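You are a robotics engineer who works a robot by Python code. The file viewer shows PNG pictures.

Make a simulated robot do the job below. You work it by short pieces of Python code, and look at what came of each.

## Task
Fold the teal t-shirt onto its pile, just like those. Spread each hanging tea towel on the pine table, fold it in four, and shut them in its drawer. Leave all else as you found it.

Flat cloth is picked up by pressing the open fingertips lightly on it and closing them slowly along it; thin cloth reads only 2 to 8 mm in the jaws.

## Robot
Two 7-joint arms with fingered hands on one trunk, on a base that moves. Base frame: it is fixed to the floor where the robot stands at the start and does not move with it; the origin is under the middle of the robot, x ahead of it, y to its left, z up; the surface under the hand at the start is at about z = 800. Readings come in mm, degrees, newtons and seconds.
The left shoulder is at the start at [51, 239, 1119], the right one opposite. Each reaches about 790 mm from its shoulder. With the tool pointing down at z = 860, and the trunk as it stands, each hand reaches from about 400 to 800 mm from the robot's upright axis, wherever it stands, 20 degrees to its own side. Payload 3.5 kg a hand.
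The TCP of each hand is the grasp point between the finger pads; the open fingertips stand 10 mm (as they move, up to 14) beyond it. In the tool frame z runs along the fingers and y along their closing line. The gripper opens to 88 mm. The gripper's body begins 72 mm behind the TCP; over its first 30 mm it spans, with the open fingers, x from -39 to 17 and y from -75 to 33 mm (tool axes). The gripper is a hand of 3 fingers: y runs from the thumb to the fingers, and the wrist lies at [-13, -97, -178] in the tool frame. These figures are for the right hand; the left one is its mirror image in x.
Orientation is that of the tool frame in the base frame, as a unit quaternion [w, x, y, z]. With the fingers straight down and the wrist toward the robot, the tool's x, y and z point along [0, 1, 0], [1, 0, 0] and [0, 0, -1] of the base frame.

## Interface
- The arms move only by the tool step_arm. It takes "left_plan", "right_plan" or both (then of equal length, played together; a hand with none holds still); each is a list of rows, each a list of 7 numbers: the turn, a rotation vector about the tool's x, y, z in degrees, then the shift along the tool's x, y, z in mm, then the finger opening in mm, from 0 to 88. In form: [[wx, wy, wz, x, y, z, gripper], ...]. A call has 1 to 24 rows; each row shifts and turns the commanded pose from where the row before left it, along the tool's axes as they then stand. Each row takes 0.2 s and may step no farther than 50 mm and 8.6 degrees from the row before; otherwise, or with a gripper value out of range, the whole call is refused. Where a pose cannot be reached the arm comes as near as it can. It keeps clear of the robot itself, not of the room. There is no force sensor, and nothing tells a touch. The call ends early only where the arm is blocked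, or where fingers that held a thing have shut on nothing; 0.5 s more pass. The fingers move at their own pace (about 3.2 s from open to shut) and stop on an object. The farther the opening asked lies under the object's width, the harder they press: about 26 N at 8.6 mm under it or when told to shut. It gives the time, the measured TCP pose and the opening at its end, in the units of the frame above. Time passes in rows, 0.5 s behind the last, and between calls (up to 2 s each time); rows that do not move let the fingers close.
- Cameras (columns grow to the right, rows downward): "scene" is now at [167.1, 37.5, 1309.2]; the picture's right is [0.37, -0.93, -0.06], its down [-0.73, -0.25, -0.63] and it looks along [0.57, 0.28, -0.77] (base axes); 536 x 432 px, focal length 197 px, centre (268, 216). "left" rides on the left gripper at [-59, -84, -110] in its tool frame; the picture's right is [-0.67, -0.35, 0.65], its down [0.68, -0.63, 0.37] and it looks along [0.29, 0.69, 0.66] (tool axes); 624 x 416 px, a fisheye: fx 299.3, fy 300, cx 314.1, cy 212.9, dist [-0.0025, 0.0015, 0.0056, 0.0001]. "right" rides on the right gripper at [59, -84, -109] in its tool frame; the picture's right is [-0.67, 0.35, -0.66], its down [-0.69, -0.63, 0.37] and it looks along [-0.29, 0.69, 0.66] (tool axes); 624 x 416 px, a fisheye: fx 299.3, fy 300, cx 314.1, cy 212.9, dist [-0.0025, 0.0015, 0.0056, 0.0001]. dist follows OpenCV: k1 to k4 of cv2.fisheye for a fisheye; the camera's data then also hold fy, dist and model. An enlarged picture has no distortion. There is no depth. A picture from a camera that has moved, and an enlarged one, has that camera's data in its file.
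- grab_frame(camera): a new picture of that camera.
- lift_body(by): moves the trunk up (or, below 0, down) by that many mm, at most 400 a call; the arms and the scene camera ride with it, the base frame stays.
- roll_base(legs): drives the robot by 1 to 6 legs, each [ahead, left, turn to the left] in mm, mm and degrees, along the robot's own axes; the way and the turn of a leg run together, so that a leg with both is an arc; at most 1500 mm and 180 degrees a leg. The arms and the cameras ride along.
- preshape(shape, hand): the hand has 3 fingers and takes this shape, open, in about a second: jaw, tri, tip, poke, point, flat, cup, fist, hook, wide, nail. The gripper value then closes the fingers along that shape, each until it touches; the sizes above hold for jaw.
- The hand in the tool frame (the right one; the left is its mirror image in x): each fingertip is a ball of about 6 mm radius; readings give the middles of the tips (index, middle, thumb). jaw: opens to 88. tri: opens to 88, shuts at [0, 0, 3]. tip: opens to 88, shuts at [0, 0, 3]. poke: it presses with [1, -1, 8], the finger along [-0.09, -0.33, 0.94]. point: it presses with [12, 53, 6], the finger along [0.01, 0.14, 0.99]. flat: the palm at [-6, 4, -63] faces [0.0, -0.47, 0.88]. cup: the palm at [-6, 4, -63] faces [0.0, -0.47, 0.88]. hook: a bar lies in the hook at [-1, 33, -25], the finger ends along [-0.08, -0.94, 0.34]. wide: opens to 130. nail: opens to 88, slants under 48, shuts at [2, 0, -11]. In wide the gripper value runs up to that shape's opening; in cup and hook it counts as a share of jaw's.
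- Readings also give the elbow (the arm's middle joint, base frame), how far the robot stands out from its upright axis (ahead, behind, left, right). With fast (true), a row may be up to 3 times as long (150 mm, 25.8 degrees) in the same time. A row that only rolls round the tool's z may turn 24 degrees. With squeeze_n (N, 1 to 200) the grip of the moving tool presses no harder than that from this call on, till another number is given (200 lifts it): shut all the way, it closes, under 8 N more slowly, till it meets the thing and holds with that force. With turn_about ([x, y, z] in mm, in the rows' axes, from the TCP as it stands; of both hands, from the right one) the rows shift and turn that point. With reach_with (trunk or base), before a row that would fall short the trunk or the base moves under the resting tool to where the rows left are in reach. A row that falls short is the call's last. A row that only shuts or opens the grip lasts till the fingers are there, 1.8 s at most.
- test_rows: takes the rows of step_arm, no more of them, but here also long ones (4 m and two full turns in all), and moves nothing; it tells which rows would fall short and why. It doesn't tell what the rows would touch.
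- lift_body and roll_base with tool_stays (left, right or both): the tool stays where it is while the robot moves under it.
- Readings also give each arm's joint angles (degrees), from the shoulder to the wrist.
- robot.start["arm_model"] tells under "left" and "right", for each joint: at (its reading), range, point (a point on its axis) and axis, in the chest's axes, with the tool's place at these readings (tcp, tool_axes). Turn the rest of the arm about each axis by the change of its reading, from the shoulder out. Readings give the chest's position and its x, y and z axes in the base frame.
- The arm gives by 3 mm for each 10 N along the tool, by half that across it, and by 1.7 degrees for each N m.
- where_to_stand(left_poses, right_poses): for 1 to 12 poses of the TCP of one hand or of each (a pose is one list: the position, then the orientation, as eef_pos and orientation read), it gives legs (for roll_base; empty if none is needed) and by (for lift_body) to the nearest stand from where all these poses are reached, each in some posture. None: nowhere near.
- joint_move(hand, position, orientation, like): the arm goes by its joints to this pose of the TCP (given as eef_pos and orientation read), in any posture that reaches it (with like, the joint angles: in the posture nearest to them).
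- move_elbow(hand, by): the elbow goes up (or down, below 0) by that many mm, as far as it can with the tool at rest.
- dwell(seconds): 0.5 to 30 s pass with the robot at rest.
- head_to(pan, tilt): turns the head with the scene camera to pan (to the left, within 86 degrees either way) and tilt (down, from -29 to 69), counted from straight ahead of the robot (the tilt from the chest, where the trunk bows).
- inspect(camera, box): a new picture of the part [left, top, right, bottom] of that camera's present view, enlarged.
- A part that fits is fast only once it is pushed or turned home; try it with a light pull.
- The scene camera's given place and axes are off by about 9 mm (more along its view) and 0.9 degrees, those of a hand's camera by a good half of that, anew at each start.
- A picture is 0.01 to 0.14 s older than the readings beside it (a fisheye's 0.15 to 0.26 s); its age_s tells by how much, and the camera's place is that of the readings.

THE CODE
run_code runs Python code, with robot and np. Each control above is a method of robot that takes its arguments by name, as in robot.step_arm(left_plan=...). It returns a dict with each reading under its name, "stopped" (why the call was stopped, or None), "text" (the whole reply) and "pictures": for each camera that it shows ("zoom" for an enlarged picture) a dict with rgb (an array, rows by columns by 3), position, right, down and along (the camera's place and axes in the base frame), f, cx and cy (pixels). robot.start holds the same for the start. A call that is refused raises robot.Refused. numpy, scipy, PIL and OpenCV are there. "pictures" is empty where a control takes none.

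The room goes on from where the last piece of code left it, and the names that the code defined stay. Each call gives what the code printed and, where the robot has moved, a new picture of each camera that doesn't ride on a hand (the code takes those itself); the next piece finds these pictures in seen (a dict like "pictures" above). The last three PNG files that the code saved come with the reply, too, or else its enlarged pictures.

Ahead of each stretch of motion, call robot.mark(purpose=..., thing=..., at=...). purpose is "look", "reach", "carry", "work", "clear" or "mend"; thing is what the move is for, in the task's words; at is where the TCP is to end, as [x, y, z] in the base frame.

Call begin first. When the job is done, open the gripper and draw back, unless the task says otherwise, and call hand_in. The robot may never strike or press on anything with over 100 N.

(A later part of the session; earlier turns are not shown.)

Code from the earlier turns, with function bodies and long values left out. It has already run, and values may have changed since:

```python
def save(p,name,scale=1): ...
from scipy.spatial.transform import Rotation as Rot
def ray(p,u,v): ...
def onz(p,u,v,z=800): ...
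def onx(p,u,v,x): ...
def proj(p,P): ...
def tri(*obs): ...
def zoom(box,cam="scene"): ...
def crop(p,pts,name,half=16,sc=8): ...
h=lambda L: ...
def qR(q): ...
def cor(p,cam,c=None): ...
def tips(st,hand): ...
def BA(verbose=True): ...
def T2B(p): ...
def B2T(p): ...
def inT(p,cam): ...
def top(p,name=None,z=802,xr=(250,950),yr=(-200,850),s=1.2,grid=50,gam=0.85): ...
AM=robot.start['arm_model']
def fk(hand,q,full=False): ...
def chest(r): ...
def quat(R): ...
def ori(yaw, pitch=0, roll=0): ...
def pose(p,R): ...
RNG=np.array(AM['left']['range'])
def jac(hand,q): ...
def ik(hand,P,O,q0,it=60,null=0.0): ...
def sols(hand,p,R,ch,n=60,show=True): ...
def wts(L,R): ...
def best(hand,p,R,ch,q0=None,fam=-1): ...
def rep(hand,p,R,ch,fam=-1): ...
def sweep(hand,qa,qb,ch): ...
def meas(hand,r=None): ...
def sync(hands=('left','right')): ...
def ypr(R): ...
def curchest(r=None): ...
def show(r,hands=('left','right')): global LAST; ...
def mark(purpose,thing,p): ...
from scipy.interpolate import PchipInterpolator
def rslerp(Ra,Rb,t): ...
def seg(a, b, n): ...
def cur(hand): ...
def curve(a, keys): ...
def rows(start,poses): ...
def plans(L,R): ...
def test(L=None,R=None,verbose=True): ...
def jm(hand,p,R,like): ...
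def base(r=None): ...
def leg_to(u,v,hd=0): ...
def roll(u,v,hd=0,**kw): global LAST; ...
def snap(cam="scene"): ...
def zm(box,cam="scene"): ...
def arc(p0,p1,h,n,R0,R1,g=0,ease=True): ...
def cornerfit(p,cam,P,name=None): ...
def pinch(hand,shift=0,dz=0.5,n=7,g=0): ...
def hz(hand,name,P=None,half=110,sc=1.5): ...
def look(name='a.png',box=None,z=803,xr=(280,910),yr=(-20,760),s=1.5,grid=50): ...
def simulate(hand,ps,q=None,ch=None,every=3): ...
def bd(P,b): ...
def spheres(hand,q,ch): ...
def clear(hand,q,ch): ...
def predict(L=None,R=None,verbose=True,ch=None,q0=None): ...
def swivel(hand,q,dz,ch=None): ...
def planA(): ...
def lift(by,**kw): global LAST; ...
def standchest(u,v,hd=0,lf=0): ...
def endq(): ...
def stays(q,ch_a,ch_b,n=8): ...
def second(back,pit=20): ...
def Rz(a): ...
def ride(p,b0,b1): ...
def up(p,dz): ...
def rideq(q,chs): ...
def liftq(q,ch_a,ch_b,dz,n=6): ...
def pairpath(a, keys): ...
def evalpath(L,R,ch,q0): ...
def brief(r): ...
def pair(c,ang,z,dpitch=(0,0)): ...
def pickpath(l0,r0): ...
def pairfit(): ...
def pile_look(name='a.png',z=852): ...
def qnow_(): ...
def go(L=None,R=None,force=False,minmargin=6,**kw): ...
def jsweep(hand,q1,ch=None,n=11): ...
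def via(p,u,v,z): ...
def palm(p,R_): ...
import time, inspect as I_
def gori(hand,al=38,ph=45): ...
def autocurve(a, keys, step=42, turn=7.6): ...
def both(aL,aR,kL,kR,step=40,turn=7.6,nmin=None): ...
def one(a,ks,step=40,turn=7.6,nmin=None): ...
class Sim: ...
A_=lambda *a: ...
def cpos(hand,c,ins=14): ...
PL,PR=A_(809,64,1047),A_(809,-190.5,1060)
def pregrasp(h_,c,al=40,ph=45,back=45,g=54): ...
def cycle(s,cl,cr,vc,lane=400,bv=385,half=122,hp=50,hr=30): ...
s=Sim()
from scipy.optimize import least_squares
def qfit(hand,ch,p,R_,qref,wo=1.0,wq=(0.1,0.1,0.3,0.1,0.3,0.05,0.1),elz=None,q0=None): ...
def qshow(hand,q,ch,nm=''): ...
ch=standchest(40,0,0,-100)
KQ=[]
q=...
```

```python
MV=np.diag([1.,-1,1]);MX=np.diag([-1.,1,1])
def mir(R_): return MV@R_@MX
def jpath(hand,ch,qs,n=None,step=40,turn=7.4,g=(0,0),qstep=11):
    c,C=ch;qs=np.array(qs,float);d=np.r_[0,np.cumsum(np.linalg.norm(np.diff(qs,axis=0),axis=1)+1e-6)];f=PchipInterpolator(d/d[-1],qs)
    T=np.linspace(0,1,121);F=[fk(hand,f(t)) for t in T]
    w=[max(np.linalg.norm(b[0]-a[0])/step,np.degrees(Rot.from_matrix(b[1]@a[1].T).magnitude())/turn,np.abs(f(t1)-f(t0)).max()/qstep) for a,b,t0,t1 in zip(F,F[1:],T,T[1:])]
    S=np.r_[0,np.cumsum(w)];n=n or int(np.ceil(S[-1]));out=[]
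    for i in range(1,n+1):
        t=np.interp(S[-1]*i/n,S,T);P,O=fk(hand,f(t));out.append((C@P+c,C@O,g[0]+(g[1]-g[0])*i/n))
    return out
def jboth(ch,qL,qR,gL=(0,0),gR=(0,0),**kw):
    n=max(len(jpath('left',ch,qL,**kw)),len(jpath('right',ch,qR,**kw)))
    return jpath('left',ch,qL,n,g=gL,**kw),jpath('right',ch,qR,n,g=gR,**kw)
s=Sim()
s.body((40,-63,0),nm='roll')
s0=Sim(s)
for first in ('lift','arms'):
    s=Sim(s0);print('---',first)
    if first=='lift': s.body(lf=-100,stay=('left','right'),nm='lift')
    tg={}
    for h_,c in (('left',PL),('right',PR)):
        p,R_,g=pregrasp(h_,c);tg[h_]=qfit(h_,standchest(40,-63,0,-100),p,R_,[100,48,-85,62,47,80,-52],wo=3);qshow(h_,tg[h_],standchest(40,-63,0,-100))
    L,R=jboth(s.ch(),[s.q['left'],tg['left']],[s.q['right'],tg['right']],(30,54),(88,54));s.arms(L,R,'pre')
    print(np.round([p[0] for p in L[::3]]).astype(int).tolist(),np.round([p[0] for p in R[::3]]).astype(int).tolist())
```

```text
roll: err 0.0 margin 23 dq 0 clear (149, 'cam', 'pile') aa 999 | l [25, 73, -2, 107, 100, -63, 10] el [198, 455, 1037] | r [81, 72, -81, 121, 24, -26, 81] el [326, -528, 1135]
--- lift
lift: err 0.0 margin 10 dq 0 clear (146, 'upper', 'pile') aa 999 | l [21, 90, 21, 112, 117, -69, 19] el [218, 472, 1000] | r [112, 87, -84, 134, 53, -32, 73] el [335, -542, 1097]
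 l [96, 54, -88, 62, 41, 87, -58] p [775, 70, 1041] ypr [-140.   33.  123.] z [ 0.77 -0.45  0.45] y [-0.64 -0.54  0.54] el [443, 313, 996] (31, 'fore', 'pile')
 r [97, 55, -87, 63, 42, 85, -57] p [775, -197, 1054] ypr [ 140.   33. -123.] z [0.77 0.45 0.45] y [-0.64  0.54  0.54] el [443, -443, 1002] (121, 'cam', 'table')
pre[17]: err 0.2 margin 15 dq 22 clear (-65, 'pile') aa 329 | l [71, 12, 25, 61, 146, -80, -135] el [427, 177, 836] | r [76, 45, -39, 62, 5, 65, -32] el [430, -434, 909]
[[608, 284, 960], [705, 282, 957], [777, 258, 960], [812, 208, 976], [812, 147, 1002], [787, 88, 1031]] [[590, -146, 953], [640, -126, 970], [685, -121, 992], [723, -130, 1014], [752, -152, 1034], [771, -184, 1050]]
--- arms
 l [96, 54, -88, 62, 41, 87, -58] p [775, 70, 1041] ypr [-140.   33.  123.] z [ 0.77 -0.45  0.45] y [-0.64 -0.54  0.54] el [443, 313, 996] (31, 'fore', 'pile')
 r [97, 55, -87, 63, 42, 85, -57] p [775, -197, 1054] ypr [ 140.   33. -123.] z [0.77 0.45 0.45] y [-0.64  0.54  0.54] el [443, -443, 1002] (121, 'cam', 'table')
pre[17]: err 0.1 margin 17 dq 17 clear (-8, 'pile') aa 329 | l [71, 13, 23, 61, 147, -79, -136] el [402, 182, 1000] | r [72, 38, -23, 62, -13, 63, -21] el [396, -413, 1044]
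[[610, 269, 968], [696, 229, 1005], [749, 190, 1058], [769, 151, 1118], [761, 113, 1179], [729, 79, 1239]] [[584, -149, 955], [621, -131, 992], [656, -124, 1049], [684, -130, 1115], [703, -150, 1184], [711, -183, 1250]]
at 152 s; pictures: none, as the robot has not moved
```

```python
def atgrasp(b,cl,cr,qL=[100,48,-85,55,47,84,-52],qR=[100,48,-85,55,47,84,-52],lf=-100,v=True):
    s=Sim(v=v);s.b=np.array(b,float);s.lf=lf
    for h_,c,qq in (('left',cl,qL),('right',cr,qR)):
        s.p[h_]=(cpos(h_,c),gori(h_,40),0);s.q[h_]=qfit(h_,s.ch(),s.p[h_][0],s.p[h_][1],qq,wo=3,wq=(.02,.02,.3,.02,.02,.02,.02))
        if v: qshow(h_,s.q[h_],s.ch())
    return s
def sym(s,vc,ks,half=122,nm='',**kw):
    return s.keys([(A_(u,vc+half,z),mir(R_),g) for u,z,R_,g in ks],[(A_(u,vc-half,z),R_,g) for u,z,R_,g in ks],nm,**kw)
for j3 in (-90,-60,-40):
    print('-----',j3)
    s=atgrasp((40,-63,0),PL,PR,[100,48,j3,55,47,84,-52],[100,48,-80,55,47,84,-52])
    sym(s,-63,[(690,1190,ori(0,100,35),0),(520,1375,ori(20,70,20),0)],nm='pull')
    print(np.round(s.e['Q']['left'][::2]).astype(int).tolist())
    s.body((-200,-63,0),nm='back')
    sym(s,-63,[(270,1200,ori(20,45,25),0)],nm='down')
    s.body((-200,375,0),nm='side')
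    s.body((35,375,0),nm='fwd')
    sym(s,375,[(640,990,ori(10,25,25),0),(790,825,ori(0,10,15),0)],nm='lay')
```

```text
----- -90
 l [100, 45, -90, 46, 41, 88, -51] p [809, 50, 1061] ypr [-140.   33.  123.] z [ 0.77 -0.45  0.45] y [-0.64 -0.54  0.54] el [464, 265, 999] (36, 'fore', 'pile')
 r [98, 46, -80, 47, 35, 82, -47] p [809, -176, 1074] ypr [ 140.   33. -123.] z [0.77 0.45 0.45] y [-0.64  0.54  0.54] el [462, -398, 991] (104, 'cam', 'wall')
pull[14]: err 53.7 margin 1 dq 35 clear (47, 'pile') aa 228 | l [169, 94, -107, 111, 162, 7, -31] el [249, 412, 1184] | r [169, 94, -107, 112, 163, 8, -33] el [250, -540, 1185]
[[101, 51, -89, 58, 48, 82, -49], [102, 61, -86, 77, 62, 73, -45], [105, 69, -84, 93, 79, 66, -42], [110, 77, -82, 107, 99, 59, -41], [121, 86, -82, 116, 123, 46, -45], [138, 92, -86, 120, 158, 34, -57], [169, 94, -112, 117, 161, 20, -41]]
back: err 53.7 margin 1 dq 0 clear (205, 'upper', 'pile') aa 999 | l [169, 94, -107, 112, 163, 8, -33] el [8, 412, 1184] | r [169, 94, -107, 112, 163, 9, -33] el [10, -540, 1185]
down[5]: err 57.1 margin 1 dq 111 clear (266, 'shelf') aa 283 | l [166, 103, -103, 131, 91, -35, 76] el [-10, 434, 1150] | r [166, 102, -103, 131, 90, -35, 77] el [-8, -562, 1152]
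side: err 0.0 margin 4 dq 0 clear (-65, 'upper', 'shelf') aa 999 | l [166, 103, -103, 131, 91, -35, 76] el [-10, 872, 1150] | r [166, 102, -103, 131, 90, -35, 77] el [-8, -124, 1152]
fwd: err 0.0 margin 4 dq 0 clear (-65, 'upper', 'shelf') aa 999 | l [166, 103, -103, 131, 91, -35, 76] el [225, 872, 1150] | r [166, 102, -103, 131, 90, -35, 77] el [227, -124, 1152]
lay[13]: err 0.2 margin 7 dq 12 clear (-65, 'shelf') aa 140 | l [125, 47, -125, 76, 77, -22, 93] el [448, 687, 1109] | r [125, 47, -125, 76, 77, -23, 93] el [449, 61, 1108]
----- -60
 l [90, 43, -60, 46, 18, 77, -40] p [809, 50, 1061] ypr [-140.   33.  123.] z [ 0.77 -0.45  0.45] y [-0.64 -0.54  0.54] el [458, 267, 957] (16, 'fore', 'pile')
 r [98, 46, -80, 47, 35, 82, -47] p [809, -176, 1074] ypr [ 140.   33. -123.] z [0.77 0.45 0.45] y [-0.64  0.54  0.54] el [462, -398, 991] (104, 'cam', 'wall')
pull[14]: err 53.7 margin 1 dq 35 clear (20, 'pile') aa 228 | l [169, 94, -107, 112, 163, 8, -33] el [248, 412, 1184] | r [169, 94, -107, 112, 163, 8, -33] el [250, -540, 1185]
[[87, 47, -58, 58, 26, 68, -36], [83, 55, -52, 77, 44, 53, -31], [79, 59, -43, 92, 66, 39, -32], [77, 62, -33, 105, 104, 29, -50], [90, 77, -42, 115, 139, 33, -67], [135, 92, -82, 120, 159, 33, -60], [169, 94, -112, 117, 162, 21, -43]]
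back: err 53.7 margin 1 dq 0 clear (205, 'upper', 'pile') aa 999 | l [169, 94, -107, 112, 163, 8, -33] el [8, 412, 1184] | r [169, 94, -107, 112, 163, 9, -33] el [10, -540, 1185]
down[5]: err 57.1 margin 1 dq 111 clear (266, 'shelf') aa 283 | l [166, 103, -103, 131, 91, -35, 76] el [-10, 434, 1150] | r [166, 102, -103, 131, 90, -35, 77] el [-8, -562, 1152]
side: err 0.0 margin 4 dq 0 clear (-65, 'upper', 'shelf') aa 999 | l [166, 103, -103, 131, 91, -35, 76] el [-10, 872, 1150] | r [166, 102, -103, 131, 90, -35, 77] el [-8, -124, 1152]
fwd: err 0.0 margin 4 dq 0 clear (-65, 'upper', 'shelf') aa 999 | l [166, 103, -103, 131, 91, -35, 76] el [225, 872, 1150] | r [166, 102, -103, 131, 90, -35, 77] el [227, -124, 1152]
lay[13]: err 0.2 margin 7 dq 12 clear (-65, 'shelf') aa 140 | l [125, 47, -125, 76, 77, -22, 93] el [448, 687, 1109] | r [125, 47, -125, 76, 77, -23, 93] el [449, 61, 1108]
----- -40
 l [84, 38, -40, 45, -1, 72, -31] p [809, 50, 1061] ypr [-140.   33.  123.] z [ 0.77 -0.45  0.45] y [-0.64 -0.54  0.54] el [455, 257, 929] (-9, 'upper', 'pile')
 r [98, 46, -80, 47, 35, 82, -47] p [809, -176, 1074] ypr [ 140.   33. -123.] z [0.77 0.45 0.45] y [-0.64  0.54  0.54] el [462, -398, 991] (104, 'cam', 'wall')
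pull[14]: err 53.7 margin 1 dq 35 clear (-56, 'pile') aa 228 | l [109, 43, 7, 111, 80, -99, 65] el [458, 263, 1076] | r [169, 94, -107, 112, 163, 8, -33] el [250, -540, 1185]
[[80, 41, -37, 57, 6, 62, -24], [74, 46, -31, 76, 21, 43, -14], [70, 46, -21, 92, 39, 22, -9], [67, 33, -2, 105, 53, -10, -5], [73, 26, 9, 114, 53, -43, 14], [85, 30, 11, 118, 58, -69, 37], [100, 39, 9, 115, 71, -91, 57]]
back: err 53.7 margin 1 dq 0 clear (106, 'upper', 'pile') aa 999 | l [109, 43, 7, 111, 80, -99, 65] el [218, 263, 1076] | r [169, 94, -107, 112, 163, 9, -33] el [10, -540, 1185]
down[5]: err 57.1 margin 1 dq 111 clear (149, 'table') aa 283 | l [88, 52, 8, 129, 102, -109, 86] el [193, 330, 992] | r [166, 102, -103, 131, 90, -35, 77] el [-8, -562, 1152]
side: err 0.0 margin 4 dq 0 clear (14, 'fore', 'shelf') aa 999 | l [88, 52, 8, 129, 102, -109, 86] el [193, 768, 992] | r [166, 102, -103, 131, 90, -35, 77] el [-8, -124, 1152]
fwd: err 0.0 margin 4 dq 0 clear (14, 'fore', 'shelf') aa 999 | l [88, 52, 8, 129, 102, -109, 86] el [428, 768, 992] | r [166, 102, -103, 131, 90, -35, 77] el [227, -124, 1152]
lay[13]: err 0.2 margin 7 dq 12 clear (-32, 'table') aa 140 | l [72, 25, -12, 75, 51, -85, 55] el [427, 661, 853] | r [125, 47, -125, 76, 77, -23, 93] el [449, 61, 1108]
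at 152 s; pictures: none, as the robot has not moved
```

```python
def rv(R_,d): return Rot.from_rotvec(np.radians(d)).as_matrix()@R_
ch=standchest(40,0,0,-100)
# hand-picked joint keyframes in the j6>0 family, fitted loosely to the wanted orientation
for el in ((1000,1020,1080,1020,1000),):
    q=[100,48,-80,50,40,84,-50]
    for (nm,p,R_,qr),e_ in zip([('grasp',A_(809,-115,1070),gori('right',40),[100,48,-80,50,40,84,-50]),('a',A_(700,-122,1190),ori(0,90,60),[95,45,-50,85,-20,60,-50]),('b',A_(510,-122,1375),ori(10,60,40),[110,45,-20,110,-80,80,-100]),('c',A_(500,-122,1170),ori(10,50,35),[95,55,-25,125,-80,85,-100]),('e',A_(790,-122,825),ori(0,10,15),[100,50,-75,75,-100,50,-105])],el):
        q=qfit('right',ch,p,R_,qr,wo=0.6,elz=e_,wq=(.02,.02,.05,.02,.2,.2,.1));qshow('right',q,ch,nm)
```

```text
grasp r [100, 46, -87, 47, 40, 85, -50] p [809, -115, 1070] ypr [ 140.   33. -122.] z [0.77 0.45 0.45] y [-0.64  0.54  0.54] el [463, -335, 1000] (104, 'cam', 'wall')
a r [92, 65, -48, 80, 21, 44, 51] p [700, -122, 1190] ypr [144.  82. -78.] z [ 0.4   0.92 -0.03] y [-0.11  0.08  0.99] el [410, -429, 1017] (148, 'palm', 'rail')
b r [106, 65, -6, 106, -122, 66, -148] p [510, -122, 1375] ypr [13. 63. 45.] z [ 0.45  0.83 -0.33] y [0.45 0.11 0.89] el [403, -421, 1089] (195, 'upper', 'table')
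c r [76, 78, 0, 132, -118, 67, -137] p [500, -122, 1170] ypr [20. 43. 32.] z [ 0.37  0.69 -0.62] y [0.69 0.25 0.68] el [338, -492, 1021] (189, 'upper', 'table')
e r [97, 53, -75, 75, -125, 48, -135] p [790, -122, 825] ypr [ 2.  7. 18.] z [ 0.11  0.32 -0.94] y [0.99 0.04 0.13] el [449, -369, 1003] (73, 'palm', 'table')
at 152 s; pictures: none, as the robot has not moved
```

```python
def posfit(hand,ch,p,qref):
    c,C=ch;q=np.array(qref,float)
    for k in range(12):
        P,O,J,pts=jac(hand,q);e=C.T@(p-c)-P;Jp=J[:3]*[1,1,1,1,.3,.3,.3]
        q=q+np.degrees(np.array([1,1,1,1,.3,.3,.3])*(Jp.T@np.linalg.solve(Jp@Jp.T+np.eye(3)*100,e)))
    return q,C@fk(hand,q)[1]
for qa,qb in (([95,50,-55,75,-10,65,-70],[106,55,-10,106,-100,70,-125]),([95,45,-45,75,-20,70,-80],[106,45,0,106,-100,75,-125])):
    qa,Ra=posfit('right',ch,A_(715,-122,1170),qa);qb,Rb=posfit('right',ch,A_(520,-122,1375),qb);qshow('right',qa,ch);qshow('right',qb,ch)
    qm,Rm=posfit('right',ch,A_(620,-122,1285),(qa+qb)/2);qshow('right',qm,ch)
    s=atgrasp((40,-63,0),PL,PR,[100,48,-85,55,47,84,-52],[100,48,-85,55,47,84,-52],v=False);s.v=True
    sym(s,-63,[(715,1170,Ra,0),(620,1285,Rm,0),(520,1375,Rb,0)],nm='pull',turn=6)
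    print(np.round(s.e['Q']['left'][::2]).astype(int).tolist())
```

```text
r [93, 61, -50, 70, -10, 65, -70] p [715, -122, 1170] ypr [ 116.  -25. -146.] z [0.35 0.56 0.75] y [-0.39  0.82 -0.43] el [423, -411, 1012] (122, 'cam', 'wall')
 r [105, 61, -5, 94, -100, 70, -125] p [520, -122, 1375] ypr [10. 24. 83.] z [-0.12  0.99 -0.12] y [0.9  0.16 0.41] el [417, -408, 1077] (191, 'upper', 'table')
 r [98, 63, -27, 78, -55, 67, -97] p [620, -122, 1285] ypr [ 43. -35. 128.] z [-0.28  0.81  0.51] y [ 0.6   0.56 -0.57] el [415, -418, 1048] (136, 'cam', 'rail')
pull[38]: err 0.0 margin 27 dq 5 clear (41, 'pile') aa 301 | l [139, 90, -69, 95, -36, 35, -145] el [297, 403, 1163] | r [139, 89, -70, 95, -37, 34, -144] el [299, -532, 1164]
[[99, 47, -85, 49, 36, 86, -54], [100, 51, -84, 53, 32, 85, -62], [102, 55, -84, 58, 28, 83, -70], [104, 58, -83, 62, 24, 81, -76], [106, 62, -83, 65, 20, 78, -81], [108, 65, -83, 69, 17, 74, -86], [110, 68, -82, 72, 13, 71, -91], [112, 70, -80, 73, 10, 70, -98], [114, 71, -79, 75, 6, 68, -103], [116, 73, -78, 76, 2, 66, -109], [118, 75, -77, 77, -2, 64, -113], [121, 76, -76, 78, -6, 62, -118], [123, 78, -75, 79, -11, 60, -123], [125, 80, -74, 82, -14, 56, -127], [128, 82, -73, 84, -18, 52, -130], [130, 84, -72, 87, -21, 48, -134], [132, 86, -71, 89, -25, 44, -137], [135, 87, -70, 92, -30, 40, -140], [137, 89, -69, 94, -34, 37, -143]]
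 r [90, 55, -41, 66, -20, 70, -80] p [715, -122, 1170] ypr [ 107.  -29. -159.] z [0.2  0.53 0.82] y [-0.26  0.84 -0.48] el [434, -394, 990] (111, 'cam', 'wall')
 r [102, 50, 4, 91, -101, 75, -125] p [520, -122, 1375] ypr [17. 19. 92.] z [-0.3   0.95  0.03] y [0.9  0.28 0.33] el [445, -371, 1049] (181, 'upper', 'table')
 r [94, 55, -17, 75, -60, 72, -102] p [620, -122, 1285] ypr [ 48. -29. 130.] z [-0.37  0.75  0.55] y [ 0.58  0.65 -0.49] el [434, -394, 1020] (126, 'cam', 'rail')
pull[35]: err 0.0 margin 18 dq 5 clear (38, 'pile') aa 299 | l [128, 87, -61, 92, -20, 38, -154] el [319, 400, 1148] | r [129, 86, -62, 93, -20, 37, -153] el [321, -528, 1149]
[[99, 46, -85, 47, 35, 87, -55], [100, 49, -84, 50, 31, 87, -64], [101, 51, -83, 53, 26, 87, -73], [102, 54, -82, 56, 22, 86, -81], [103, 57, -81, 59, 18, 84, -89], [105, 61, -80, 63, 15, 80, -95], [107, 64, -79, 67, 12, 76, -101], [108, 66, -78, 69, 9, 75, -108], [110, 68, -76, 71, 6, 72, -114], [112, 70, -75, 73, 2, 70, -119], [115, 72, -73, 74, -1, 68, -124], [117, 74, -72, 76, -5, 65, -129], [119, 76, -70, 78, -7, 61, -134], [121, 79, -68, 81, -10, 56, -138], [123, 81, -66, 84, -12, 51, -142], [125, 83, -65, 87, -14, 47, -146], [127, 85, -63, 90, -17, 42, -150], [128, 87, -61, 92, -20, 38, -154]]
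at 152 s; pictures: none, as the robot has not moved
```

```python
ch=standchest(40,0,0,-100);c,C=ch
for al,ph in ((40,45),(40,60),(40,75),(35,60),(40,30)):
    for j3 in (-110,-85,-60):
        q=qfit('right',ch,A_(809,-115,1070),gori('right',al,ph),[100,48,j3,50,-86,-84,150],wo=3,wq=(.01,.01,.3,.01,.01,.01,.01));qshow('right',q,ch,f'{al} {ph}')
```

```text
40 45 r [101, 51, -88, 61, -85, -75, 160] p [808, -114, 1070] ypr [ 130.   34. -121.] z [0.84 0.33 0.43] y [-0.53  0.63  0.56] el [453, -359, 1010] (108, 'cam', 'table')
40 45 r [98, 51, -83, 61, -89, -72, 160] p [808, -114, 1070] ypr [ 130.   34. -122.] z [0.84 0.33 0.43] y [-0.53  0.63  0.57] el [452, -361, 1000] (108, 'cam', 'table')
40 45 r [96, 51, -78, 61, -94, -69, 160] p [808, -114, 1070] ypr [ 130.   35. -122.] z [0.84 0.32 0.43] y [-0.53  0.63  0.57] el [451, -362, 990] (108, 'cam', 'table')
40 60 r [93, 45, -75, 59, -81, -79, 160] p [808, -115, 1070] ypr [ 139.   45. -134.] z [0.84 0.21 0.5 ] y [-0.54  0.47  0.7 ] el [458, -340, 969] (70, 'wrist', 'table')
40 60 r [91, 44, -70, 58, -86, -76, 160] p [808, -115, 1070] ypr [ 139.   45. -135.] z [0.84 0.21 0.5 ] y [-0.54  0.46  0.7 ] el [457, -339, 959] (69, 'wrist', 'table')
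40 60 r [89, 43, -65, 58, -91, -74, 160] p [808, -115, 1070] ypr [ 139.   45. -135.] z [0.84 0.21 0.5 ] y [-0.54  0.46  0.71] el [455, -339, 950] (69, 'wrist', 'table')
40 75 r [88, 37, -63, 56, -79, -82, 160] p [808, -115, 1070] ypr [ 152.   53. -152.] z [0.84 0.08 0.53] y [-0.53  0.28  0.8 ] el [460, -311, 933] (43, 'wrist', 'table')
40 75 r [86, 36, -59, 56, -84, -80, 160] p [808, -115, 1070] ypr [ 152.   53. -152.] z [0.84 0.08 0.53] y [-0.53  0.28  0.8 ] el [459, -309, 926] (43, 'wrist', 'table')
40 75 r [85, 35, -54, 55, -88, -78, 160] p [808, -115, 1070] ypr [ 153.   53. -153.] z [0.84 0.08 0.53] y [-0.53  0.27  0.8 ] el [457, -306, 917] (43, 'wrist', 'table')
35 60 r [95, 47, -79, 61, -77, -79, 160] p [808, -115, 1070] ypr [ 138.   47. -133.] z [0.86 0.22 0.46] y [-0.51  0.46  0.73] el [458, -345, 979] (73, 'wrist', 'table')
35 60 r [92, 46, -72, 60, -84, -75, 160] p [808, -115, 1070] ypr [ 139.   47. -133.] z [0.86 0.23 0.47] y [-0.52  0.45  0.73] el [456, -345, 965] (73, 'wrist', 'table')
35 60 r [88, 44, -64, 60, -92, -71, 160] p [808, -115, 1070] ypr [ 139.   47. -133.] z [0.85 0.23 0.47] y [-0.52  0.45  0.73] el [453, -344, 950] (72, 'wrist', 'table')
40 30 r [110, 55, -102, 63, -88, -70, 160] p [808, -114, 1070] ypr [ 124.   23. -112.] z [0.85 0.41 0.34] y [-0.52  0.76  0.39] el [446, -367, 1054] (119, 'cam', 'wall')
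40 30 r [108, 56, -97, 63, -93, -68, 160] p [808, -114, 1070] ypr [ 124.   23. -112.] z [0.85 0.41 0.34] y [-0.52  0.76  0.39] el [446, -370, 1045] (119, 'cam', 'wall')
40 30 r [105, 56, -92, 63, -97, -65, 160] p [808, -114, 1070] ypr [ 124.   23. -112.] z [0.85 0.4  0.34] y [-0.52  0.76  0.39] el [445, -373, 1036] (119, 'cam', 'wall')
at 152 s; pictures: none, as the robot has not moved
```

```python
for lf in (-100,-130,-160):
    ch=standchest(40,0,0,lf)
    for j3 in (-100,-85,-70):
        q=qfit('right',ch,A_(809,-115,1070),gori('right',40,45),[100,48,j3,50,-86,-84,150],wo=3,wq=(.01,.01,1,.01,.01,.01,.01));qshow('right',q,ch,f'{lf}')
def atgrasp(b,cl,cr,al=33,ph=45,j3=(-85,-85),lf=-100,v=True):
    s=Sim(v=v);s.b=np.array(b,float);s.lf=lf
    for h_,c,j in (('left',cl,j3[0]),('right',cr,j3[1])):
        s.p[h_]=(cpos(h_,c),gori(h_,al,ph),0);q=qfit(h_,s.ch(),s.p[h_][0],s.p[h_][1],[100,48,j,55,-86,-75,155],wo=3,wq=(.02,.02,.5,.02,.02,.02,.02))
        c_,C_=s.ch();s.q[h_]=ik(h_,C_.T@(s.p[h_][0]-c_),C_.T@s.p[h_][1],q)[0]
        if v: qshow(h_,s.q[h_],s.ch())
    return s
for ks in ([(690,1190,ori(0,100,15),0),(520,1375,ori(0,70,15),0)],[(690,1190,ori(0,100,0),0),(520,1375,ori(10,60,0),0)]):
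    s=atgrasp((40,-63,0),PL,PR)
    sym(s,-63,ks,nm='pull')
    print(np.round(s.e['Q']['left'][::2]).astype(int).tolist())
```

```text
-100 r [104, 51, -95, 61, -78, -78, 160] p [808, -114, 1070] ypr [ 130.   34. -121.] z [0.84 0.32 0.43] y [-0.53  0.64  0.56] el [455, -355, 1024] (108, 'cam', 'table')
-100 r [99, 51, -84, 61, -88, -73, 160] p [808, -114, 1070] ypr [ 130.   34. -122.] z [0.84 0.33 0.43] y [-0.53  0.63  0.56] el [453, -360, 1003] (108, 'cam', 'table')
-100 r [94, 50, -73, 61, -98, -67, 160] p [808, -114, 1070] ypr [ 130.   35. -122.] z [0.84 0.32 0.43] y [-0.53  0.63  0.57] el [450, -362, 982] (107, 'wrist', 'table')
-130 r [111, 56, -96, 66, -78, -76, 160] p [808, -114, 1070] ypr [ 132.   34. -122.] z [0.83 0.34 0.44] y [-0.55  0.62  0.56] el [461, -367, 1009] (107, 'cam', 'table')
-130 r [105, 56, -84, 66, -88, -70, 160] p [808, -115, 1070] ypr [ 132.   34. -122.] z [0.83 0.35 0.44] y [-0.56  0.61  0.56] el [460, -372, 986] (107, 'cam', 'table')
-130 r [99, 54, -73, 66, -98, -64, 160] p [808, -115, 1070] ypr [ 132.   35. -123.] z [0.83 0.34 0.44] y [-0.56  0.61  0.57] el [459, -374, 963] (107, 'cam', 'table')
-160 r [118, 60, -96, 70, -78, -73, 160] p [808, -115, 1070] ypr [ 133.   34. -123.] z [0.82 0.36 0.45] y [-0.57  0.6   0.56] el [465, -376, 992] (107, 'cam', 'table')
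-160 r [111, 60, -84, 70, -88, -67, 160] p [808, -115, 1070] ypr [ 134.   34. -123.] z [0.82 0.36 0.45] y [-0.57  0.6   0.56] el [466, -381, 969] (106, 'cam', 'table')
-160 r [105, 58, -72, 70, -98, -61, 160] p [808, -115, 1070] ypr [ 134.   35. -123.] z [0.82 0.36 0.45] y [-0.57  0.59  0.57] el [466, -384, 944] (106, 'wrist', 'table')
 l [98, 51, -84, 59, -91, -74, 168] p [809, 50, 1061] ypr [-133.   36.  119.] z [ 0.84 -0.39  0.39] y [-0.54 -0.59  0.59] el [453, 293, 1001] (39, 'fore', 'pile')
 r [100, 51, -84, 60, -91, -72, 167] p [809, -176, 1074] ypr [ 133.   36. -119.] z [0.84 0.39 0.39] y [-0.54  0.59  0.59] el [453, -423, 1008] (120, 'cam', 'wall')
pull[14]: err 0.0 margin 9 dq 15 clear (46, 'pile') aa 140 | l [138, 76, -47, 117, 74, -91, 97] el [339, 359, 1187] | r [138, 75, -46, 116, 73, -92, 97] el [343, -485, 1187]
[[97, 55, -81, 68, -85, -70, 163], [95, 61, -74, 86, -71, -64, 153], [93, 65, -66, 101, -51, -63, 141], [93, 67, -58, 113, -27, -68, 131], [101, 74, -54, 123, 0, -70, 118], [114, 78, -50, 126, 31, -76, 108], [130, 78, -47, 122, 60, -85, 100]]
 l [98, 51, -84, 59, -91, -74, 168] p [809, 50, 1061] ypr [-133.   36.  119.] z [ 0.84 -0.39  0.39] y [-0.54 -0.59  0.59] el [453, 293, 1001] (39, 'fore', 'pile')
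 r [100, 51, -84, 60, -91, -72, 167] p [809, -176, 1074] ypr [ 133.   36. -119.] z [0.84 0.39 0.39] y [-0.54  0.59  0.59] el [453, -423, 1008] (120, 'cam', 'wall')
pull[14]: err 0.0 margin 13 dq 17 clear (42, 'pile') aa 78 | l [132, 61, -29, 108, 87, -118, 90] el [392, 303, 1182] | r [132, 59, -28, 108, 86, -119, 90] el [396, -426, 1181]
[[97, 55, -80, 69, -84, -69, 159], [93, 59, -71, 87, -66, -66, 142], [90, 60, -61, 102, -43, -70, 126], [90, 57, -50, 113, -20, -82, 114], [96, 61, -42, 123, 10, -86, 100], [107, 63, -33, 124, 43, -97, 92], [123, 62, -28, 115, 74, -111, 89]]
at 152 s; pictures: none, as the robot has not moved
```

```python
ch=standchest(40,0,0,-100)
qg=qfit('right',ch,A_(809,-115,1070),gori('right',40,45),[100,48,-80,50,-86,-84,150],wo=3,wq=(.01,.01,1,.01,.01,.01,.01))
RG=ch[1]@fk('right',qg+[0,0,0,0,0,0,2])[1];print(RG.round(2));GO={'right':RG,'left':mir(RG)}
def atgrasp(b,cl,cr,j3=(-80,-80),lf=-100,v=True):
    s=Sim(v=v);s.b=np.array(b,float);s.lf=lf
    for h_,c,j in (('left',cl,j3[0]),('right',cr,j3[1])):
        s.p[h_]=(cpos(h_,c),GO[h_],0);q=qfit(h_,s.ch(),s.p[h_][0],s.p[h_][1],[100,48,j,55,-86,-75,155],wo=3,wq=(.02,.02,.5,.02,.02,.02,.02))
        c_,C_=s.ch();s.q[h_]=ik(h_,C_.T@(s.p[h_][0]-c_),C_.T@s.p[h_][1],q)[0]
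        if v: qshow(h_,s.q[h_],s.ch())
    return s
for j3,bv in ((-70,350),):
  for R1,R2,R3 in ((ori(0,100,15),ori(0,70,15),ori(10,45,25)),(ori(0,100,25),ori(0,75,25),ori(10,60,30)),(ori(0,105,0),ori(0,80,10),ori(0,60,20))):
    s=atgrasp((40,-63,0),PL,PR,(j3,j3))
    sym(s,-63,[(690,1190,R1,0),(540,1375,R2,0)],nm='pull')
    s.body((-225,-63,0),nm='back')
    sym(s,-63,[(265,1190,R3,0)],nm='down')
    s.body((-225,bv,0),nm='side')
    s.body((35,bv,0),nm='fwd')
    sym(s,375,[(650,1000,ori(10,30,25),0),(790,825,ori(0,10,15),0)],nm='lay')
```

```text
[[ 0.05 -0.54  0.84]
 [ 0.72  0.61  0.34]
 [-0.69  0.59  0.42]]
 l [93, 50, -73, 60, -99, -68, 163] p [809, 50, 1061] ypr [-131.   36.  121.] z [ 0.84 -0.34  0.42] y [-0.54 -0.61  0.59] el [450, 295, 977] (24, 'fore', 'pile')
 r [94, 50, -72, 60, -100, -67, 163] p [809, -176, 1074] ypr [ 131.   36. -121.] z [0.84 0.34 0.42] y [-0.54  0.61  0.59] el [451, -424, 983] (118, 'cam', 'wall')
pull[13]: err 0.0 margin 13 dq 18 clear (28, 'pile') aa 140 | l [128, 69, -35, 114, 70, -95, 92] el [376, 342, 1164] | r [128, 68, -34, 114, 70, -96, 92] el [382, -465, 1162]
back: err 0.0 margin 30 dq 0 clear (171, 'upper', 'pile') aa 999 | l [128, 69, -35, 114, 70, -95, 92] el [111, 342, 1164] | r [128, 68, -34, 114, 70, -96, 92] el [117, -465, 1162]
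down[5]: err 0.0 margin 12 dq 8 clear (280, 'post2') aa 158 | l [98, 87, -24, 132, 87, -71, 94] el [58, 421, 1090] | r [98, 84, -22, 132, 88, -75, 95] el [70, -545, 1084]
side: err 0.0 margin 12 dq 0 clear (-65, 'upper', 'post2') aa 999 | l [98, 87, -24, 132, 87, -71, 94] el [58, 834, 1090] | r [98, 84, -22, 132, 88, -75, 95] el [70, -132, 1084]
fwd: err 0.0 margin 12 dq 0 clear (-42, 'fore', 'shelf') aa 999 | l [98, 87, -24, 132, 87, -71, 94] el [318, 834, 1090] | r [98, 84, -22, 132, 88, -75, 95] el [330, -132, 1084]
lay[12]: err 0.0 margin 12 dq 11 clear (-25, 'shelf') aa 140 | l [83, 49, -51, 77, 68, -63, 69] el [433, 722, 945] | r [86, 42, -52, 75, 65, -66, 74] el [448, 10, 941]
 l [93, 50, -73, 60, -99, -68, 163] p [809, 50, 1061] ypr [-131.   36.  121.] z [ 0.84 -0.34  0.42] y [-0.54 -0.61  0.59] el [450, 295, 977] (24, 'fore', 'pile')
 r [94, 50, -72, 60, -100, -67, 163] p [809, -176, 1074] ypr [ 131.   36. -121.] z [0.84 0.34 0.42] y [-0.54  0.61  0.59] el [451, -424, 983] (118, 'cam', 'wall')
pull[13]: err 0.0 margin 10 dq 17 clear (31, 'pile') aa 184 | l [134, 83, -51, 117, 61, -66, 96] el [324, 385, 1168] | r [133, 81, -50, 117, 61, -67, 96] el [329, -511, 1167]
back: err 0.0 margin 27 dq 0 clear (186, 'upper', 'pile') aa 999 | l [134, 83, -51, 117, 61, -66, 96] el [59, 385, 1168] | r [133, 81, -50, 117, 61, -67, 96] el [64, -511, 1167]
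down[5]: err 0.0 margin 5 dq 6 clear (258, 'post2') aa 198 | l [109, 102, -50, 139, 46, -41, 113] el [-9, 442, 1114] | r [109, 100, -49, 139, 47, -43, 112] el [-2, -570, 1112]
side: err 0.0 margin 5 dq 0 clear (-65, 'upper', 'post2') aa 999 | l [109, 102, -50, 139, 46, -41, 113] el [-9, 855, 1114] | r [109, 100, -49, 139, 47, -43, 112] el [-2, -157, 1112]
fwd: err 0.0 margin 5 dq 0 clear (-65, 'upper', 'post2') aa 999 | l [109, 102, -50, 139, 46, -41, 113] el [251, 855, 1114] | r [109, 100, -49, 139, 47, -43, 112] el [258, -157, 1112]
lay[12]: err 0.0 margin 6 dq 11 clear (-41, 'shelf') aa 140 | l [101, 56, -83, 77, 75, -45, 77] el [439, 725, 1023] | r [102, 49, -81, 75, 71, -50, 83] el [454, 4, 1014]
 l [93, 50, -73, 60, -99, -68, 163] p [809, 50, 1061] ypr [-131.   36.  121.] z [ 0.84 -0.34  0.42] y [-0.54 -0.61  0.59] el [450, 295, 977] (24, 'fore', 'pile')
 r [94, 50, -72, 60, -100, -67, 163] p [809, -176, 1074] ypr [ 131.   36. -121.] z [0.84 0.34 0.42] y [-0.54  0.61  0.59] el [451, -424, 983] (118, 'cam', 'wall')
pull[13]: err 0.0 margin 16 dq 16 clear (21, 'pile') aa 78 | l [114, 50, -15, 119, 52, -107, 79] el [446, 278, 1102] | r [114, 47, -14, 118, 51, -108, 78] el [450, -397, 1099]
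back: err 0.0 margin 25 dq 0 clear (125, 'upper', 'pile') aa 999 | l [114, 50, -15, 119, 52, -107, 79] el [181, 278, 1102] | r [114, 47, -14, 118, 51, -108, 78] el [185, -397, 1099]
down[5]: err 0.0 margin 2 dq 6 clear (142, 'pile') aa 126 | l [89, 46, -4, 142, 73, -125, 99] el [183, 300, 981] | r [90, 46, -6, 142, 72, -125, 99] el [184, -429, 984]
side: err 0.0 margin 2 dq 0 clear (48, 'upper', 'post2') aa 999 | l [89, 46, -4, 142, 73, -125, 99] el [183, 713, 981] | r [90, 46, -6, 142, 72, -125, 99] el [184, -16, 984]
fwd: err 0.0 margin 2 dq 0 clear (33, 'upper', 'pile') aa 999 | l [89, 46, -4, 142, 73, -125, 99] el [443, 713, 981] | r [90, 46, -6, 142, 72, -125, 99] el [444, -16, 984]
lay[12]: err 0.0 margin 3 dq 11 clear (-65, 'pile') aa 140 | l [70, 27, -11, 76, 53, -84, 53] el [423, 652, 853] | r [74, 26, -20, 74, 51, -82, 61] el [435, 62, 866]
at 152 s; pictures: none, as the robot has not moved
```

```python
def asym(s,vc,kL,kR,half=122,nm='',**kw):
    return s.keys([(A_(u,vc+half,z),mir(R_),g) for u,z,R_,g in kL],[(A_(u,vc-half,z),R_,g) for u,z,R_,g in kR],nm,**kw)
def trial(R1,R2,R3,R4,bv=330,rad=530,j3=-72,v=True,lane=378):
    s=atgrasp((40,-63,0),PL,PR,(j3,j3),v=False);s.v=v
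    sym(s,-63,[(700,1190,R1,0),(40+rad,1375,R2,0)],nm='pull')
    s.body((-130,-63,0),nm='back',n=1)
    s.body((270-rad,bv,0),nm='side',n=3)
    s.keys([(A_(275,lane+122,1170),mir(R3),0),(A_(270-rad+735,lane+122,930),mir(R4),0)],[(A_(275,lane-122,1170),R3,0),(A_(270-rad+735,lane-122,930),R4,0)],'down')
    if v: print('   ',{k:round(x) for k,x in s.e['W'].items() if x<80})
    s.body((35,bv,0),nm='fwd',n=4)
    sym(s,lane,[(795,822,ori(0,10,15),0)],nm='lay')
    return s
for a in ((ori(0,105,0),ori(0,80,10),ori(0,45,10),ori(0,20,15)),(ori(0,105,5),ori(0,75,12),ori(0,50,15),ori(0,20,15)),(ori(0,100,0),ori(0,70,10),ori(0,40,10),ori(0,20,15))):
    trial(*a);print()
```

```text
pull[13]: err 0.0 margin 16 dq 15 clear (24, 'pile') aa 78 | l [114, 54, -20, 115, 48, -97, 79] el [436, 296, 1104] | r [114, 52, -20, 115, 47, -98, 78] el [441, -417, 1101]
back: err 0.0 margin 29 dq 0 clear (180, 'upper', 'pile') aa 999 | l [114, 54, -20, 115, 48, -97, 79] el [266, 296, 1104] | r [114, 52, -20, 115, 47, -98, 78] el [271, -417, 1101]
side: err 0.0 margin 29 dq 0 clear (17, 'upper', 'shelf') aa 999 | l [114, 54, -20, 115, 48, -97, 79] el [136, 689, 1104] | r [114, 52, -20, 115, 47, -98, 78] el [141, -24, 1101]
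down[14]: err 0.0 margin 12 dq 12 clear (-20, 'post2') aa 119 | l [74, 45, -21, 90, 63, -83, 65] el [126, 702, 907] | r [82, 34, -29, 87, 55, -87, 75] el [154, 17, 914]
    {'shelf': 10, 'blue': 27, 'post2': -20}
fwd: err 0.0 margin 54 dq 0 clear (-37, 'upper', 'pile') aa 999 | l [74, 45, -21, 90, 63, -83, 65] el [421, 702, 907] | r [82, 34, -29, 87, 55, -87, 75] el [449, 17, 914]
lay[3]: err 0.0 margin 52 dq 7 clear (-59, 'pile') aa 140 | l [73, 39, -24, 74, 62, -75, 56] el [424, 677, 884] | r [79, 29, -32, 71, 55, -76, 67] el [446, 37, 892]

pull[13]: err 0.0 margin 14 dq 17 clear (26, 'pile') aa 98 | l [118, 60, -26, 113, 57, -96, 84] el [417, 313, 1128] | r [118, 58, -25, 112, 56, -97, 83] el [423, -435, 1125]
back: err 0.0 margin 31 dq 0 clear (209, 'upper', 'pile') aa 999 | l [118, 60, -26, 113, 57, -96, 84] el [247, 313, 1128] | r [118, 58, -25, 112, 56, -97, 83] el [253, -435, 1125]
side: err 0.0 margin 31 dq 0 clear (-6, 'upper', 'shelf') aa 999 | l [118, 60, -26, 113, 57, -96, 84] el [117, 706, 1128] | r [118, 58, -25, 112, 56, -97, 83] el [123, -42, 1125]
down[14]: err 0.0 margin 9 dq 12 clear (-54, 'post2') aa 129 | l [79, 53, -33, 91, 66, -75, 70] el [122, 727, 944] | r [87, 42, -41, 87, 59, -80, 81] el [156, -8, 950]
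    {'shelf': -22, 'blue': 58, 'post2': -54, 'white': 73}
fwd: err 0.0 margin 53 dq 0 clear (-1, 'upper', 'pile') aa 999 | l [79, 53, -33, 91, 66, -75, 70] el [417, 727, 944] | r [87, 42, -41, 87, 59, -80, 81] el [451, -8, 950]
lay[3]: err 0.0 margin 58 dq 7 clear (-31, 'pile') aa 140 | l [77, 46, -37, 75, 67, -68, 60] el [426, 698, 914] | r [84, 35, -44, 71, 60, -70, 72] el [452, 19, 920]

pull[13]: err 0.0 margin 17 dq 16 clear (26, 'pile') aa 78 | l [118, 50, -18, 109, 61, -109, 80] el [440, 274, 1122] | r [118, 48, -17, 109, 60, -110, 79] el [444, -394, 1119]
back: err 0.0 margin 35 dq 0 clear (190, 'upper', 'pile') aa 999 | l [118, 50, -18, 109, 61, -109, 80] el [270, 274, 1122] | r [118, 48, -17, 109, 60, -110, 79] el [274, -394, 1119]
side: err 0.0 margin 35 dq 0 clear (34, 'upper', 'shelf') aa 999 | l [118, 50, -18, 109, 61, -109, 80] el [140, 667, 1122] | r [118, 48, -17, 109, 60, -110, 79] el [144, -1, 1119]
down[14]: err 0.0 margin 15 dq 11 clear (-4, 'post2') aa 119 | l [73, 40, -15, 90, 61, -87, 62] el [128, 686, 892] | r [81, 33, -27, 87, 54, -88, 74] el [154, 21, 910]
    {'shelf': 14, 'blue': 20, 'post2': -4}
fwd: err 0.0 margin 54 dq 0 clear (-41, 'upper', 'pile') aa 999 | l [73, 40, -15, 90, 61, -87, 62] el [423, 686, 892] | r [81, 33, -27, 87, 54, -88, 74] el [449, 21, 910]
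lay[3]: err 0.0 margin 52 dq 7 clear (-63, 'pile') aa 140 | l [71, 35, -19, 74, 59, -78, 54] el [423, 665, 872] | r [79, 29, -31, 71, 54, -77, 66] el [445, 40, 888]
at 152 s; pictures: none, as the robot has not moved
```

```python
def trial(PLs,PRs,bv=290,rad=540,j3=(-72,-85),v=True,lane=378,half=122):
    s=atgrasp((40,-63,0),PL,PR,j3,v=False);s.v=v
    Ls=[mir(ori(*a)) for a in PLs];Rs=[ori(*a) for a in PRs]
    def k(vc,ks,nm): 
        s.keys([(A_(u,vc+half,z),Ls[i],0) for u,z,i in ks],[(A_(u,vc-half,z),Rs[i],0) for u,z,i in ks],nm)
        if v: print('   ',{k:round(x) for k,x in s.e['W'].items() if x<60})
    k(-63,[(700,1190,0),(40+rad,1375,1)],'pull')
    s.body((-170,-63,0),nm='back',n=1)
    s.body((270-rad,bv,0),nm='side',n=3)
    k(lane,[(275,1180,2),(270-rad+735,930,3)],'down')
    s.body((35,bv,0),nm='fwd',n=4)
    k(lane,[(795,822,4)],'lay')
    return s
t0=time.time()
for bv in (290,260):
  for a in ([(0,105,5),(0,75,12),(0,50,10),(0,20,15),(0,10,15)],[(0,100,10),(0,75,18),(0,45,15),(0,20,15),(0,10,15)]):
    trial(a,[(0,100,20),(0,70,22),(10,50,25),(0,20,20),(0,10,15)],bv=bv);print()
print(time.time()-t0)
```

```text
pull[13]: err 0.0 margin 12 dq 17 clear (26, 'pile') aa 131 | l [118, 60, -27, 111, 55, -93, 83] el [417, 314, 1127] | r [141, 79, -62, 109, 63, -65, 94] el [329, -497, 1186]
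    {'pile': 26}
back: err 0.0 margin 29 dq 0 clear (230, 'upper', 'pile') aa 999 | l [118, 60, -27, 111, 55, -93, 83] el [207, 314, 1127] | r [141, 79, -62, 109, 63, -65, 94] el [119, -497, 1186]
side: err 0.0 margin 29 dq 0 clear (33, 'upper', 'shelf') aa 999 | l [118, 60, -27, 111, 55, -93, 83] el [107, 667, 1127] | r [141, 79, -62, 109, 63, -65, 94] el [19, -144, 1186]
down[14]: err 0.0 margin 13 dq 12 clear (-65, 'post2') aa 151 | l [76, 58, -31, 90, 69, -71, 64] el [97, 710, 948] | r [112, 50, -83, 86, 64, -54, 100] el [147, -47, 1066]
    {'shelf': -8, 'post2': -65}
fwd: err 0.0 margin 54 dq 0 clear (67, 'upper', 'blue') aa 999 | l [76, 58, -31, 90, 69, -71, 64] el [402, 710, 948] | r [112, 50, -83, 86, 64, -54, 100] el [452, -47, 1066]
lay[3]: err 0.0 margin 58 dq 7 clear (51, 'table') aa 140 | l [75, 50, -36, 74, 71, -65, 55] el [415, 678, 917] | r [107, 39, -87, 68, 72, -50, 88] el [470, -1, 1022]
    {'table': 51, 'pile': 59, 'blue': 56}

pull[13]: err 0.0 margin 12 dq 17 clear (28, 'pile') aa 140 | l [121, 69, -35, 111, 57, -79, 87] el [386, 347, 1141] | r [141, 79, -62, 109, 63, -65, 94] el [329, -497, 1186]
    {'pile': 28}
back: err 0.0 margin 29 dq 0 clear (263, 'upper', 'pile') aa 999 | l [121, 69, -35, 111, 57, -79, 87] el [176, 347, 1141] | r [141, 79, -62, 109, 63, -65, 94] el [119, -497, 1186]
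side: err 0.0 margin 29 dq 0 clear (0, 'upper', 'shelf') aa 999 | l [121, 69, -35, 111, 57, -79, 87] el [76, 700, 1141] | r [141, 79, -62, 109, 63, -65, 94] el [19, -144, 1186]
down[14]: err 0.0 margin 15 dq 12 clear (-65, 'post2') aa 151 | l [86, 67, -51, 91, 72, -59, 70] el [90, 727, 1001] | r [112, 50, -83, 86, 64, -54, 100] el [147, -47, 1066]
    {'shelf': -44, 'post2': -65}
fwd: err 0.0 margin 53 dq 0 clear (56, 'upper', 'post2') aa 999 | l [86, 67, -51, 91, 72, -59, 70] el [395, 727, 1001] | r [112, 50, -83, 86, 64, -54, 100] el [452, -47, 1066]
lay[3]: err 0.0 margin 58 dq 7 clear (59, 'pile') aa 140 | l [83, 57, -55, 75, 76, -54, 59] el [417, 694, 963] | r [107, 39, -87, 68, 72, -50, 88] el [470, -1, 1022]
    {'pile': 59}

pull[13]: err 0.0 margin 12 dq 17 clear (26, 'pile') aa 131 | l [118, 60, -27, 111, 55, -93, 83] el [417, 314, 1127] | r [141, 79, -62, 109, 63, -65, 94] el [329, -497, 1186]
    {'pile': 26}
back: err 0.0 margin 29 dq 0 clear (230, 'upper', 'pile') aa 999 | l [118, 60, -27, 111, 55, -93, 83] el [207, 314, 1127] | r [141, 79, -62, 109, 63, -65, 94] el [119, -497, 1186]
side: err 0.0 margin 29 dq 0 clear (63, 'upper', 'shelf') aa 999 | l [118, 60, -27, 111, 55, -93, 83] el [107, 637, 1127] | r [141, 79, -62, 109, 63, -65, 94] el [19, -174, 1186]
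down[14]: err 0.0 margin 14 dq 12 clear (-65, 'post2') aa 151 | l [74, 60, -28, 89, 72, -69, 59] el [86, 692, 946] | r [113, 45, -83, 83, 63, -56, 102] el [155, -53, 1065]
    {'shelf': 5, 'post2': -65}
fwd: err 0.0 margin 55 dq 0 clear (73, 'upper', 'blue') aa 999 | l [74, 60, -28, 89, 72, -69, 59] el [391, 692, 946] | r [113, 45, -83, 83, 63, -56, 102] el [460, -53, 1065]
lay[3]: err 0.0 margin 57 dq 8 clear (49, 'table') aa 140 | l [73, 51, -33, 73, 73, -65, 50] el [407, 659, 915] | r [108, 34, -87, 64, 72, -51, 89] el [473, -6, 1019]
    {'table': 49, 'pile': 59}

pull[13]: err 0.0 margin 12 dq 17 clear (28, 'pile') aa 140 | l [121, 69, -35, 111, 57, -79, 87] el [386, 347, 1141] | r [141, 79, -62, 109, 63, -65, 94] el [329, -497, 1186]
    {'pile': 28}
back: err 0.0 margin 29 dq 0 clear (263, 'upper', 'pile') aa 999 | l [121, 69, -35, 111, 57, -79, 87] el [176, 347, 1141] | r [141, 79, -62, 109, 63, -65, 94] el [119, -497, 1186]
side: err 0.0 margin 29 dq 0 clear (30, 'upper', 'shelf') aa 999 | l [121, 69, -35, 111, 57, -79, 87] el [76, 670, 1141] | r [141, 79, -62, 109, 63, -65, 94] el [19, -174, 1186]
down[14]: err 0.0 margin 16 dq 12 clear (-63, 'post2') aa 151 | l [85, 70, -50, 89, 75, -56, 64] el [77, 710, 1004] | r [113, 45, -83, 83, 63, -56, 102] el [155, -53, 1065]
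    {'shelf': -35, 'post2': -63}
fwd: err 0.0 margin 55 dq 0 clear (63, 'upper', 'post2') aa 999 | l [85, 70, -50, 89, 75, -56, 64] el [382, 710, 1004] | r [113, 45, -83, 83, 63, -56, 102] el [460, -53, 1065]
lay[3]: err 0.0 margin 57 dq 8 clear (59, 'pile') aa 140 | l [82, 60, -54, 73, 80, -52, 54] el [408, 676, 965] | r [108, 34, -87, 64, 72, -51, 89] el [473, -6, 1019]
    {'pile': 59}

0.8146133422851562
at 152 s; pictures: none, as the robot has not moved
```

```python
def es(f,x0,sig,it=25,lam=24,seed=0,tmax=100):
    rs=np.random.RandomState(seed);x=np.array(x0,float);sig=np.array(sig,float);bx,bf=x.copy(),f(x);t0=time.time()
    for k in range(it):
        X=x+sig*rs.randn(lam,len(x));F=np.array([f(a) for a in X]);o=np.argsort(F)[:lam//4];w=np.log(len(o)+.5)-np.log(np.arange(1,len(o)+1));w/=w.sum()
        sig=0.75*sig+0.25*np.sqrt(w@(X[o]-x)**2);x=w@X[o]
        if F[o[0]]<bf: bx,bf=X[o[0]].copy(),F[o[0]]
        if time.time()-t0>tmax: break
    print('es',k,round(bf,1));return bx
def ang(Ra,Rb): return np.degrees(Rot.from_matrix(Ra@Rb.T).magnitude())
def trialL(x,v=False,lane=378,half=122):
    j3,bv,rad=x[:3];O=[mir(ori(*a)) for a in x[3:].reshape(-1,3)]
    s=Sim(v=v);s.b=A_(40,-63,0);s.lf=-100;c_,C_=s.ch()
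    s.p['left']=(cpos('left',PL),GO['left'],0);s.q['left']=ik('left',C_.T@(s.p['left'][0]-c_),C_.T@GO['left'],[93-(j3+73)*.45,50,j3,60,-99-(j3+73)*.8,-68+(j3+73)*.5,163])[0];s.q['right']=A_(141,79,-62,109,63,-65,94)
    W={};pen=0;rot=0
    def k(vc,ks,nm):
        nonlocal pen
        L=one(s.p['left'],[(A_(u,vc+half,z),O[i],0) for u,z,i in ks],step=55,turn=11);e=evalpath(L,None,s.ch(),s.q);s.q.update(e['q']);s.p['left']=L[-1]
        Q=np.array(e['Q']['left']);mg=np.minimum(Q-RNG[:,0],RNG[:,1]-Q)[1:].min()
        pen+=10*e['err']+2*max(0,12-mg)+sum(max(0,(45 if kk in('shelf','post2','blue') else 30)-x_) for kk,x_ in e['W'].items())+max(0,35-np.abs(Q[:,5]).min())
        pen+=max(0,max(30-((p+R_@[-59,-84,-112])[1]-vc) for p,R_,g in L))
        if v: qshow('left',s.q['left'],s.ch(),nm);print('    ',round(mg),{k:round(x) for k,x in e['W'].items() if x<60})
    def mv(b):
        nonlocal pen
        b0=s.b.copy();s.b=np.array(b,float);s.p['left']=ride(s.p['left'],b0,s.b)
        w=min(clear('left',s.q['left'],standchest(*(b0*(1-t)+s.b*t),-100)) for t in (.33,.67,1));pen+=max(0,45-w[0])
        if v: print('   roll',w)
    k(-63,[(700,1190,0),(40+rad,1375,1)],'pull');s.b[0]=-170;s.p['left']=up(s.p['left'],0);s.p['left']=(s.p['left'][0]+[-210,0,0],)+s.p['left'][1:]
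    mv((270-rad,bv,0));k(lane,[(278,1210,2),(270-rad+735,930,3)],'down');mv((35,bv,0));k(lane,[(795,822,4)],'lay')
    Os=[GO['left']]+O;rot=sum(ang(a,b) for a,b in zip(Os,Os[1:]))
    return pen+0.15*rot+0.5*ang(O[4],mir(ori(0,10,10)))+0.08*(rad-520)+0.1*abs(bv-320)
x0=np.r_[-73,290,550,0,105,0,0,75,5,0,50,0,0,20,15,0,10,15]
xL=es(trialL,x0,np.r_[5,25,20,[10]*15],it=40,tmax=80);print(xL.round());trialL(xL,True)
```

```text
es 39 30.8
[-77. 328. 524. -13.  96.  16. -25.  69.  27.  -3.  54.  12.   1.   1.   4.   1.  -2.   3.]
pull l [120, 42, -17, 110, 55, -125, 89] p [564, 59, 1375] ypr [ 25.  69. -27.] z [ 0.94 -0.07 -0.32] y [0.33 0.15 0.93] el [454, 232, 1121] (118, 'upper', 'pile')
     24 {'pile': 34}
   roll (78, 'upper', 'shelf')
down l [87, 31, -12, 71, 70, -116, 63] p [481, 500, 930] ypr [-1.  1. -4.] z [ 0.01 -0.07 -1.  ] y [ 1.   -0.02  0.01] el [171, 622, 937] (105, 'upper', 'post2')
     14 {'post2': 51}
   roll (71, 'upper', 'table')
lay l [81, 28, -16, 61, 60, -97, 51] p [795, 500, 822] ypr [-1. -2. -3.] z [-0.04 -0.06 -1.  ] y [ 1.   -0.02 -0.04] el [451, 614, 904] (38, 'upper', 'table')
     51 {'table': 38}
at 152 s; pictures: none, as the robot has not moved
```

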